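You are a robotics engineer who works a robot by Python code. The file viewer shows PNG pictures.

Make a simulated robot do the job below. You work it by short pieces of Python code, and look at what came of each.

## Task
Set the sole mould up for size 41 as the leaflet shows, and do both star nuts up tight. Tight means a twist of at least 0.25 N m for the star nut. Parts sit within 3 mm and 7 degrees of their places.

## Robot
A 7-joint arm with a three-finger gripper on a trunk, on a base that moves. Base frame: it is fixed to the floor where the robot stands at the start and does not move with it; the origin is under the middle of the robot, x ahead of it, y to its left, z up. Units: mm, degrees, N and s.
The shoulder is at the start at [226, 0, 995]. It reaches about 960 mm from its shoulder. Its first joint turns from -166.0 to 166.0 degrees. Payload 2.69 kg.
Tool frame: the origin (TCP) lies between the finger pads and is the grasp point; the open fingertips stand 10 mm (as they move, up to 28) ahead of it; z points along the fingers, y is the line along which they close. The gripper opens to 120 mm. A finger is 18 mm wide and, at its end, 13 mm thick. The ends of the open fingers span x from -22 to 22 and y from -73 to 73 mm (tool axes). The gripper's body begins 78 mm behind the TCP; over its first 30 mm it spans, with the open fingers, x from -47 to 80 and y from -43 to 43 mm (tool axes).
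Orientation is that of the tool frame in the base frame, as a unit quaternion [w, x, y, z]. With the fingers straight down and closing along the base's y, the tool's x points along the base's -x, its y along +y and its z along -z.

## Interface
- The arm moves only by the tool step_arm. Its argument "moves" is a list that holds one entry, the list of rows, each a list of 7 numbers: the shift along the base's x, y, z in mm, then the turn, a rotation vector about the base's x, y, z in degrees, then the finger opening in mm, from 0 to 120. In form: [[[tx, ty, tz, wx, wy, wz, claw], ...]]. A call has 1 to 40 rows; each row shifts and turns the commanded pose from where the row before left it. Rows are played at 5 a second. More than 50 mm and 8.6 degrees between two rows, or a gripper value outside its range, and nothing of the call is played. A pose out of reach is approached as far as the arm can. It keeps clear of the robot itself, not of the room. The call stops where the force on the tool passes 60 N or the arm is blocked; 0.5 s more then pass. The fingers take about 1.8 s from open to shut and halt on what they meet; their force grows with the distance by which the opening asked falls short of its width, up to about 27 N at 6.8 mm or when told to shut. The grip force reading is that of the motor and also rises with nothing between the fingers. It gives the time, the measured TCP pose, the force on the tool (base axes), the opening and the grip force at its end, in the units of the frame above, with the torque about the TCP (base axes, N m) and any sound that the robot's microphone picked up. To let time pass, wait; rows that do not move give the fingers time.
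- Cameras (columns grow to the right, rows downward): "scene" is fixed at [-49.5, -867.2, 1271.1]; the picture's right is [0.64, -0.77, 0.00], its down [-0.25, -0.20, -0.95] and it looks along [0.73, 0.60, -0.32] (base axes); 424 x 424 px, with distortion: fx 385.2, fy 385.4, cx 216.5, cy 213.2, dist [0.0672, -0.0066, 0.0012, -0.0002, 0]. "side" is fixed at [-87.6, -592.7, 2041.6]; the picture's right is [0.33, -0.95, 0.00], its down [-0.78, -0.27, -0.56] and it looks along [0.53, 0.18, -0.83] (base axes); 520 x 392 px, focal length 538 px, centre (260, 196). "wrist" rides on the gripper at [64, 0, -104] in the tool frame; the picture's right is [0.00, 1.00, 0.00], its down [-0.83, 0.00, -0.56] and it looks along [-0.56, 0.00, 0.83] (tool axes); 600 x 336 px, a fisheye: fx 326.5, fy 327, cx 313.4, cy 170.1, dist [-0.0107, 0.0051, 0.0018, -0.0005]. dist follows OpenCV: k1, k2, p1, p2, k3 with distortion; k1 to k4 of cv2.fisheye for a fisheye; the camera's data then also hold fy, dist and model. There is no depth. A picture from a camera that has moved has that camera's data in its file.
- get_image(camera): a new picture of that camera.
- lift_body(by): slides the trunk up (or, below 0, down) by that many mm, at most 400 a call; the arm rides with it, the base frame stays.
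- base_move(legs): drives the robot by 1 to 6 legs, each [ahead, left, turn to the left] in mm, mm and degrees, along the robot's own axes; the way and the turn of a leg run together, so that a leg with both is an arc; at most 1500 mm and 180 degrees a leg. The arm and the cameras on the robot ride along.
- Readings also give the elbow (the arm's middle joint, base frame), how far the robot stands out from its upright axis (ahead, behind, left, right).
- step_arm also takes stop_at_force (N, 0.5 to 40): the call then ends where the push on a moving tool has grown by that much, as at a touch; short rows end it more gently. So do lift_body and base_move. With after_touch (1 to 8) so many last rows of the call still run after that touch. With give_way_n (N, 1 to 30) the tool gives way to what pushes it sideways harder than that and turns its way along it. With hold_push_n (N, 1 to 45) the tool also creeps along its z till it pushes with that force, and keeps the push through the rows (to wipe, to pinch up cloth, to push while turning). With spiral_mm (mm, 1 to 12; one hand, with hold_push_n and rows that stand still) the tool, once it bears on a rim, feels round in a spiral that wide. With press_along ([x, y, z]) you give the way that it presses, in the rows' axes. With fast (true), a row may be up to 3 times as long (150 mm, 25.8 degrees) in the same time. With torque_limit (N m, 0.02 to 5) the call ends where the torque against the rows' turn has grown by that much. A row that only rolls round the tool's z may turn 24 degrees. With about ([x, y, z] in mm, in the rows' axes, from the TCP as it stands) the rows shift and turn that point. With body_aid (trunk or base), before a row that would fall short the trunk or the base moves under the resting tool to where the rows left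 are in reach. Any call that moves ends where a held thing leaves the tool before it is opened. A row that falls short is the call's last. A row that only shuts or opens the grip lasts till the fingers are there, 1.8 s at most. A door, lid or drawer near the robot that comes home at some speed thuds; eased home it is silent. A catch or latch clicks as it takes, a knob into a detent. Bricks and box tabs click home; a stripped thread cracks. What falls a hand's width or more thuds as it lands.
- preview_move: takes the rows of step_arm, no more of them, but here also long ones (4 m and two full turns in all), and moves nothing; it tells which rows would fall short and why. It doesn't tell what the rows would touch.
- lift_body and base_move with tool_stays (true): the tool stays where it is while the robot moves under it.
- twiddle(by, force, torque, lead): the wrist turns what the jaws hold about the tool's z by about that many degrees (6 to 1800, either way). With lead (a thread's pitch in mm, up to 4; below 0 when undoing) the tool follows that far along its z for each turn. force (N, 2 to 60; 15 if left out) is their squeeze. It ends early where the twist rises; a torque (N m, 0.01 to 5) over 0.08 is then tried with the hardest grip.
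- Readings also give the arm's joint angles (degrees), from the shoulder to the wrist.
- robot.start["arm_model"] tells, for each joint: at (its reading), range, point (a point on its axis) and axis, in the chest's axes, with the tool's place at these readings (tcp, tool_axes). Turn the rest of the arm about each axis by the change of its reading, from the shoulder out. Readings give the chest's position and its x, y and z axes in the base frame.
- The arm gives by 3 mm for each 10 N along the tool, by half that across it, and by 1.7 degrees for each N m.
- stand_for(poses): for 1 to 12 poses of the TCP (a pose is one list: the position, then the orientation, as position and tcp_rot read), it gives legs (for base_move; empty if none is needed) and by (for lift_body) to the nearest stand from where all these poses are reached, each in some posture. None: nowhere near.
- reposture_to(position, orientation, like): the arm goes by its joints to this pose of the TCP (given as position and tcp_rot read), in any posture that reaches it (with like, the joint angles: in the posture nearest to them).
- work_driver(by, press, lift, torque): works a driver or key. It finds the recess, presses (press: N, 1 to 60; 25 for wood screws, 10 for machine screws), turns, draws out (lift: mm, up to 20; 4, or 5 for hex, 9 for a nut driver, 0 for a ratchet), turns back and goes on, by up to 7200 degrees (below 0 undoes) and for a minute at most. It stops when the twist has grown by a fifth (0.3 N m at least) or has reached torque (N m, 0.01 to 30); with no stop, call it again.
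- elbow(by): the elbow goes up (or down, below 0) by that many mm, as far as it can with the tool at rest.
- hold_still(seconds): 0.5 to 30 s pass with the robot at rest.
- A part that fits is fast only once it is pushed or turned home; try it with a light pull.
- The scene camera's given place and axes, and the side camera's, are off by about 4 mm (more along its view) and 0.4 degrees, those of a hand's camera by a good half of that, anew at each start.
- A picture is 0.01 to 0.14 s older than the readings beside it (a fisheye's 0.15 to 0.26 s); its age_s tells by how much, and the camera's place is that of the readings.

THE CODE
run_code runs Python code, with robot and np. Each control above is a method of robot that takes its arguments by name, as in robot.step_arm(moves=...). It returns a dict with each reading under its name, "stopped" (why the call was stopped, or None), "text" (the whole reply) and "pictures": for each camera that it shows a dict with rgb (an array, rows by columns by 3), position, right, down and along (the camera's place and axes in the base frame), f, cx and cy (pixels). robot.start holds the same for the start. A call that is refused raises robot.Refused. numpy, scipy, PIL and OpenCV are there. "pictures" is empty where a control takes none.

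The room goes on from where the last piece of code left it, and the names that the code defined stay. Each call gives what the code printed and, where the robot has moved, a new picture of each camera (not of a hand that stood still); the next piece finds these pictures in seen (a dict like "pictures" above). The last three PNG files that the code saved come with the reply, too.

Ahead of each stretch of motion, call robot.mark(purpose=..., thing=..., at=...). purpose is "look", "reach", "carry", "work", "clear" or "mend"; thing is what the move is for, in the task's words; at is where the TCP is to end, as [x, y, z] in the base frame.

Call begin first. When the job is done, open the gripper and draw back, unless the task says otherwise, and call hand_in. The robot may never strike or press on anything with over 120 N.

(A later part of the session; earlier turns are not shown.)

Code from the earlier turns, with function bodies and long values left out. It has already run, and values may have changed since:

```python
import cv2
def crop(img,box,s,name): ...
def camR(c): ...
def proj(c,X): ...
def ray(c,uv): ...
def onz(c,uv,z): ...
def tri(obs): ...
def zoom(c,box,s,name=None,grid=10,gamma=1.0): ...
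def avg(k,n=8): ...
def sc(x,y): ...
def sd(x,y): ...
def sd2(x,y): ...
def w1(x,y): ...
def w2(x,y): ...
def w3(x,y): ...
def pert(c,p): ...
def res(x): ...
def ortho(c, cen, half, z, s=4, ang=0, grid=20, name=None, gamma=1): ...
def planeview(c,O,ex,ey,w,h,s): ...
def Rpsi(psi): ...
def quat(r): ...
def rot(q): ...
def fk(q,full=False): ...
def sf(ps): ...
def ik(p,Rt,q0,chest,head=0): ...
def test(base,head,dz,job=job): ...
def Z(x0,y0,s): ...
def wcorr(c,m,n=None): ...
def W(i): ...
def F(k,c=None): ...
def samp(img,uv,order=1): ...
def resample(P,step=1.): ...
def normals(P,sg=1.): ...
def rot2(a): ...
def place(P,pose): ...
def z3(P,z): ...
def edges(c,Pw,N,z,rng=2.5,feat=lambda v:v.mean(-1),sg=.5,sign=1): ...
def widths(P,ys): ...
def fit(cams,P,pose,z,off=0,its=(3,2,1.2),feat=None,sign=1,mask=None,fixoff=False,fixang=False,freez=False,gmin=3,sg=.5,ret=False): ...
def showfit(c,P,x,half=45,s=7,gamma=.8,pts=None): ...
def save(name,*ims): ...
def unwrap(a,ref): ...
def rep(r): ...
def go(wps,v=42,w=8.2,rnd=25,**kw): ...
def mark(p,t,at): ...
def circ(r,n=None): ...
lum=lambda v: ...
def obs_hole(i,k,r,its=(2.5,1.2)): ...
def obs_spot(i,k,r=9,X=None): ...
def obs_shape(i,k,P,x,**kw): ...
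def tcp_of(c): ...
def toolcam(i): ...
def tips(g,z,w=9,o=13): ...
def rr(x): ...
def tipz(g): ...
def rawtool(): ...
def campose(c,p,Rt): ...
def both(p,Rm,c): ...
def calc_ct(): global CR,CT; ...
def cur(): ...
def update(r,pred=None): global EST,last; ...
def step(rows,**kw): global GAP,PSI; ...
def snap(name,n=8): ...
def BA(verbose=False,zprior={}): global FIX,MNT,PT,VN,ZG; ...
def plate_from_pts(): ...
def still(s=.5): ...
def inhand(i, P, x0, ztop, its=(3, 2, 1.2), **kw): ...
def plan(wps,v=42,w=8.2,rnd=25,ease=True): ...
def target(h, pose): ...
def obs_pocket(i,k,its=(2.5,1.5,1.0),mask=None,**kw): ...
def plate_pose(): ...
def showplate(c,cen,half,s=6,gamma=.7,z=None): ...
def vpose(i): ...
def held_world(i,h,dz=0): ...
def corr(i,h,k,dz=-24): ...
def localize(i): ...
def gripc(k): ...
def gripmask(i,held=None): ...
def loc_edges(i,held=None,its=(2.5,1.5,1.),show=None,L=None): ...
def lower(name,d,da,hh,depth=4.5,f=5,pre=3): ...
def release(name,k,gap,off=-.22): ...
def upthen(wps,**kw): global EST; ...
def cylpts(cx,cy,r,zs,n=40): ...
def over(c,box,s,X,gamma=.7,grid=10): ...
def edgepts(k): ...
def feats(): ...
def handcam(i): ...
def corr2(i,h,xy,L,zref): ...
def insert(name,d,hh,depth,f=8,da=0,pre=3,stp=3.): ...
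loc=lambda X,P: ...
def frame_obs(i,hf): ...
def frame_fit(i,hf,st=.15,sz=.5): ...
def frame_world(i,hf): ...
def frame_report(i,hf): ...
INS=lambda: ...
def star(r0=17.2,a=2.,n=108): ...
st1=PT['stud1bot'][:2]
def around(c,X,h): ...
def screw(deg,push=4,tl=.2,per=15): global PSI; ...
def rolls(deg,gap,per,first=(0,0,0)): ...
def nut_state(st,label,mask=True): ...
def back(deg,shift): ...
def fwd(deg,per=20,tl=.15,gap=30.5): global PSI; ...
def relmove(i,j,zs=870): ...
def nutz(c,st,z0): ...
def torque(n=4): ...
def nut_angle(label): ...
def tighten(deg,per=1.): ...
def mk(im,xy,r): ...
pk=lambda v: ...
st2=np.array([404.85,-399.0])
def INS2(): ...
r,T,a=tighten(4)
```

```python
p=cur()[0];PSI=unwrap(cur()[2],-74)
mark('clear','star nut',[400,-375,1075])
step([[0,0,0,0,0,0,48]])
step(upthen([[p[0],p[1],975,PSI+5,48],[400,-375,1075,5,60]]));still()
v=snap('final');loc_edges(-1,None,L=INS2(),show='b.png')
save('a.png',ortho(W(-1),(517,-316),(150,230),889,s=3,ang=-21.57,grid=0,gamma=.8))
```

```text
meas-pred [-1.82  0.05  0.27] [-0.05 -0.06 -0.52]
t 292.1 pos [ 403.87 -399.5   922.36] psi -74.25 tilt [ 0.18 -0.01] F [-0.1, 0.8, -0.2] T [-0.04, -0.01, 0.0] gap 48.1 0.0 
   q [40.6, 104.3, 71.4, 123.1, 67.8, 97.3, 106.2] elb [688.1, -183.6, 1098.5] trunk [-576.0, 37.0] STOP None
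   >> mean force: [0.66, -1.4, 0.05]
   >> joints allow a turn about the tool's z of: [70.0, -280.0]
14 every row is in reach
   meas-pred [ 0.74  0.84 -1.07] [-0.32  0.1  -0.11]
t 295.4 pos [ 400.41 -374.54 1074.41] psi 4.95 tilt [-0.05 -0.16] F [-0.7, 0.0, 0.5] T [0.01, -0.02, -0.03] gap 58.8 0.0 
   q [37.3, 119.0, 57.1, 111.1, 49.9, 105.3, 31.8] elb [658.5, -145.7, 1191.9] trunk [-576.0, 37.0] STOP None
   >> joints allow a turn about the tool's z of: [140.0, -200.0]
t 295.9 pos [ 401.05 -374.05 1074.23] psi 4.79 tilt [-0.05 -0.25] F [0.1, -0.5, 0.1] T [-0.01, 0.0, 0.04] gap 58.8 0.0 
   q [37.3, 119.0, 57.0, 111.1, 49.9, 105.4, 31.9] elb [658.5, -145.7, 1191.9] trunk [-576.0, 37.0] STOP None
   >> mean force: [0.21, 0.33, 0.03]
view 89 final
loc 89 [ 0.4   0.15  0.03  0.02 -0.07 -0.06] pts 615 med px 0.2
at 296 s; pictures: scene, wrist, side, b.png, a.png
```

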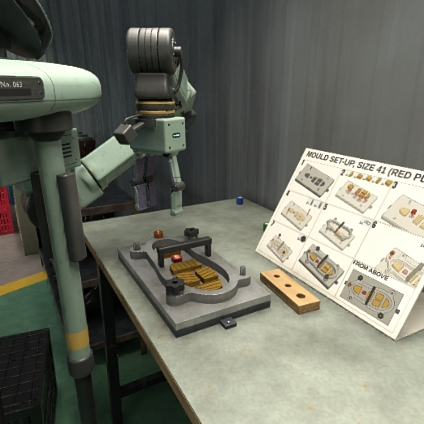

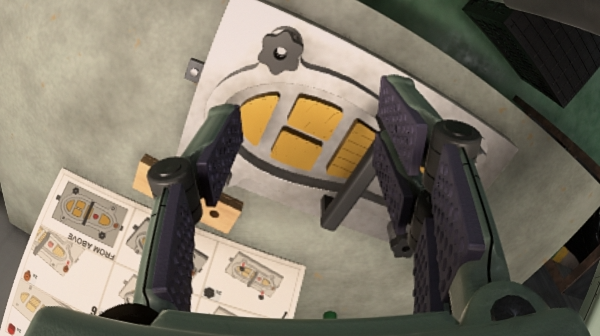

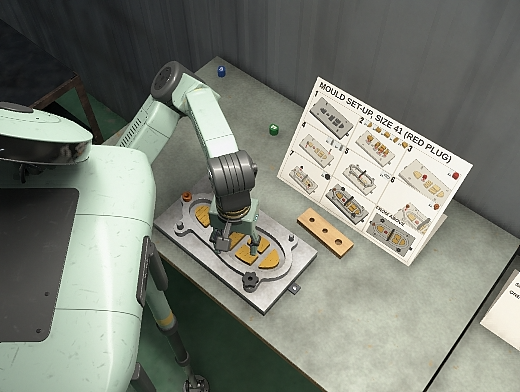

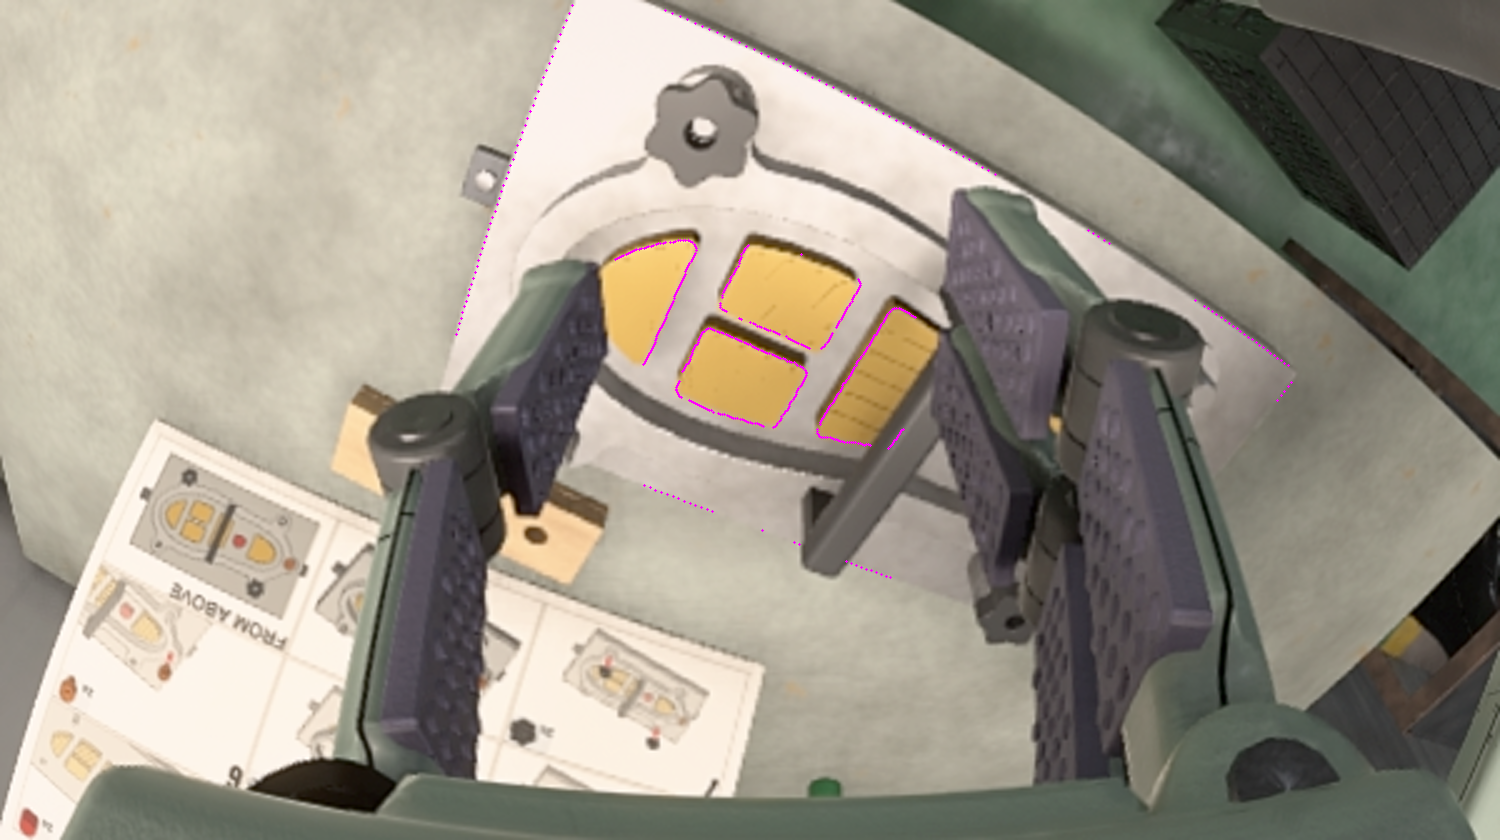

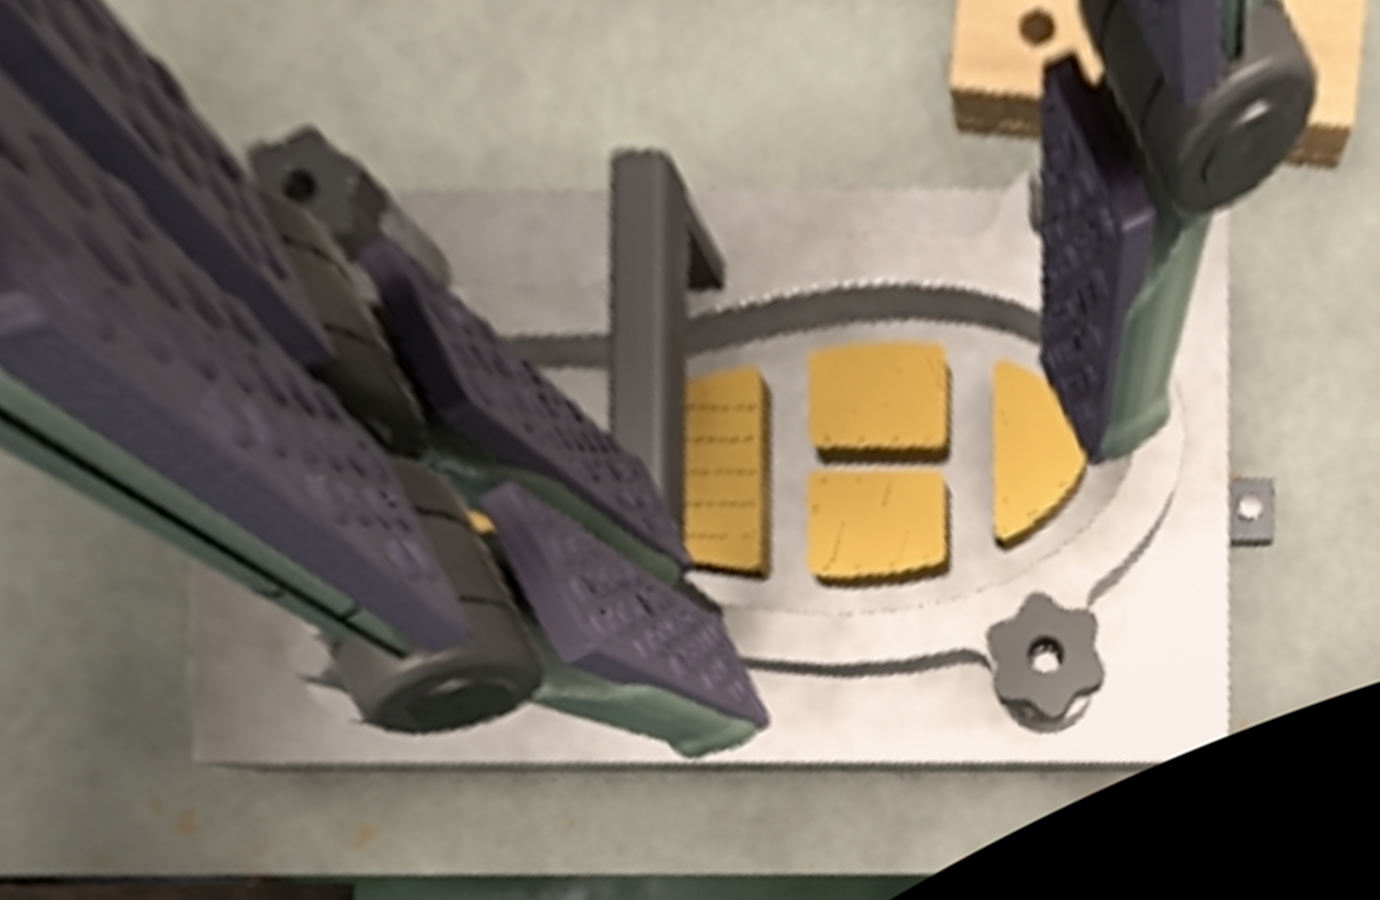

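```python
h2=fit(W(-1),star(),[st2[0],st2[1],-72.3],910.8,-.1,its=(2,1.5,1.2),fixoff=True)
h1=fit(handcam(69),star(),[-.5,-.15,0],-11.,-.1,its=(2,1.5,1.2),fixoff=True);a1=held_world(69,h1)[1];print('nut1 angle then',a1)
ims=[]
for st,a in ((st1,a1),(st2,-72.3)):
    im=ortho(W(-1),st,30,911,s=10,grid=0,gamma=.6)
    for q in place(star(),[st[0],st[1],a]): cv2.circle(im,(int((30-(q[1]-st[1]))*10),int((30-(q[0]-st[0]))*10)),1,(255,0,255),-1)
    ims.append(im)
save('a.png',np.hstack(ims))
sc=avg('scene',8);sd=avg('side',8)
save('b.png',zoom(sc,(105,140,424,345),4.5,None,grid=0,gamma=.8));save('c.png',zoom(sd,(140,55,480,325),4,None,grid=0,gamma=.9))
```

```text
fit [ 405.18 -399.35  -72.66   -0.1   910.8 ] n 97 of 108 med 0.118
fit [ -0.75  -0.21   2.01  -0.1  -11.  ] n 89 of 108 med 0.192
nut1 angle then 29.98840183339571
at 296 s; pictures: a.png, b.png, c.png
```

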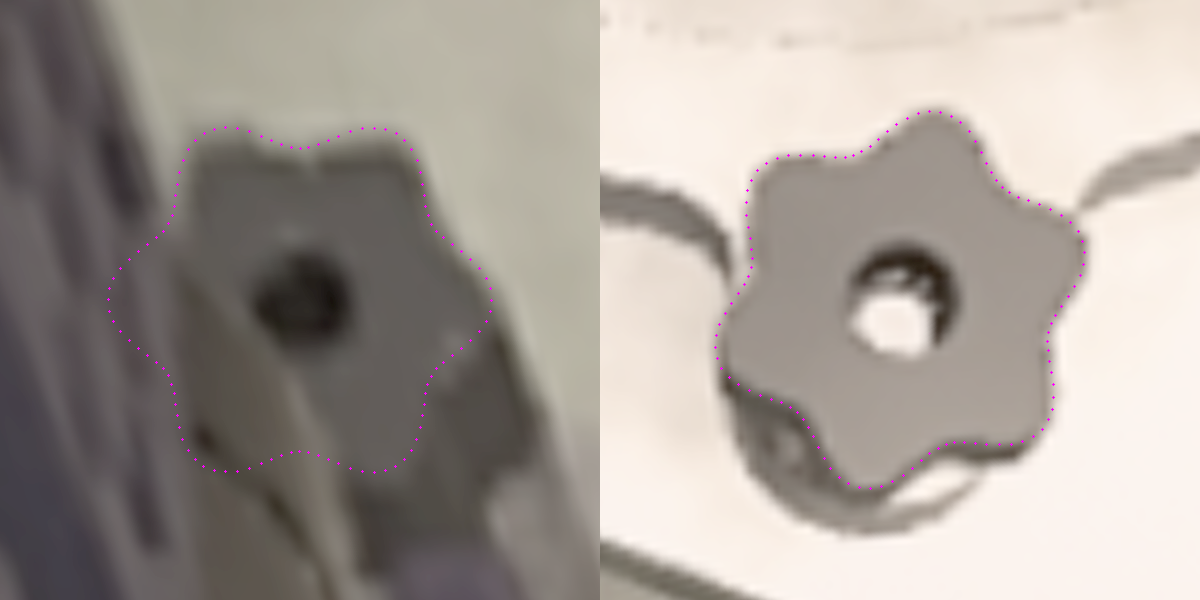

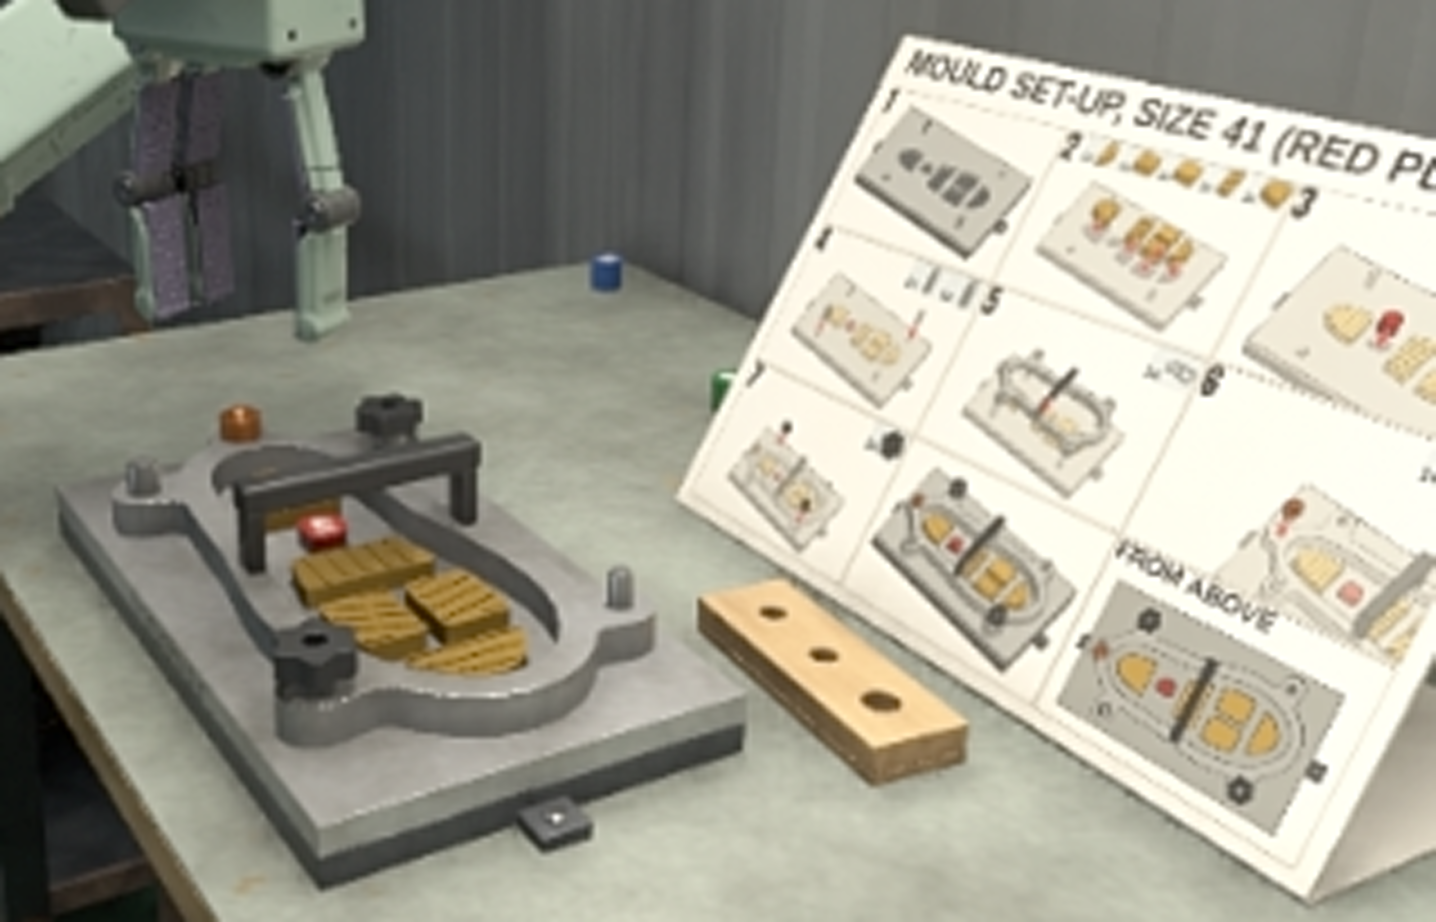

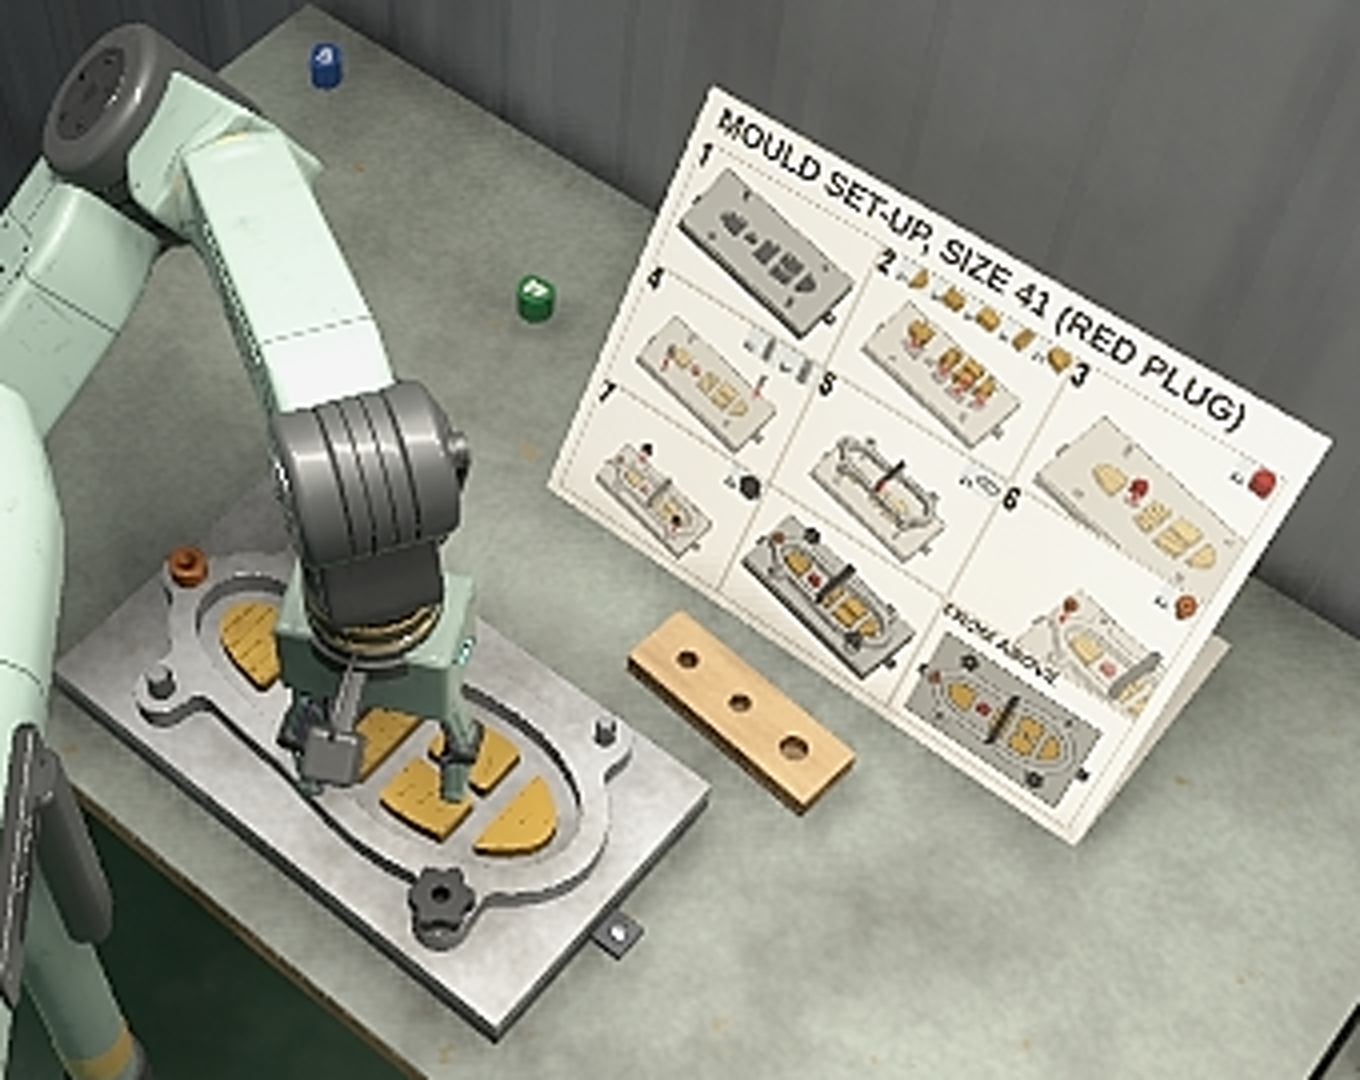

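Request:
hand_in()

```text
Handed in.
```

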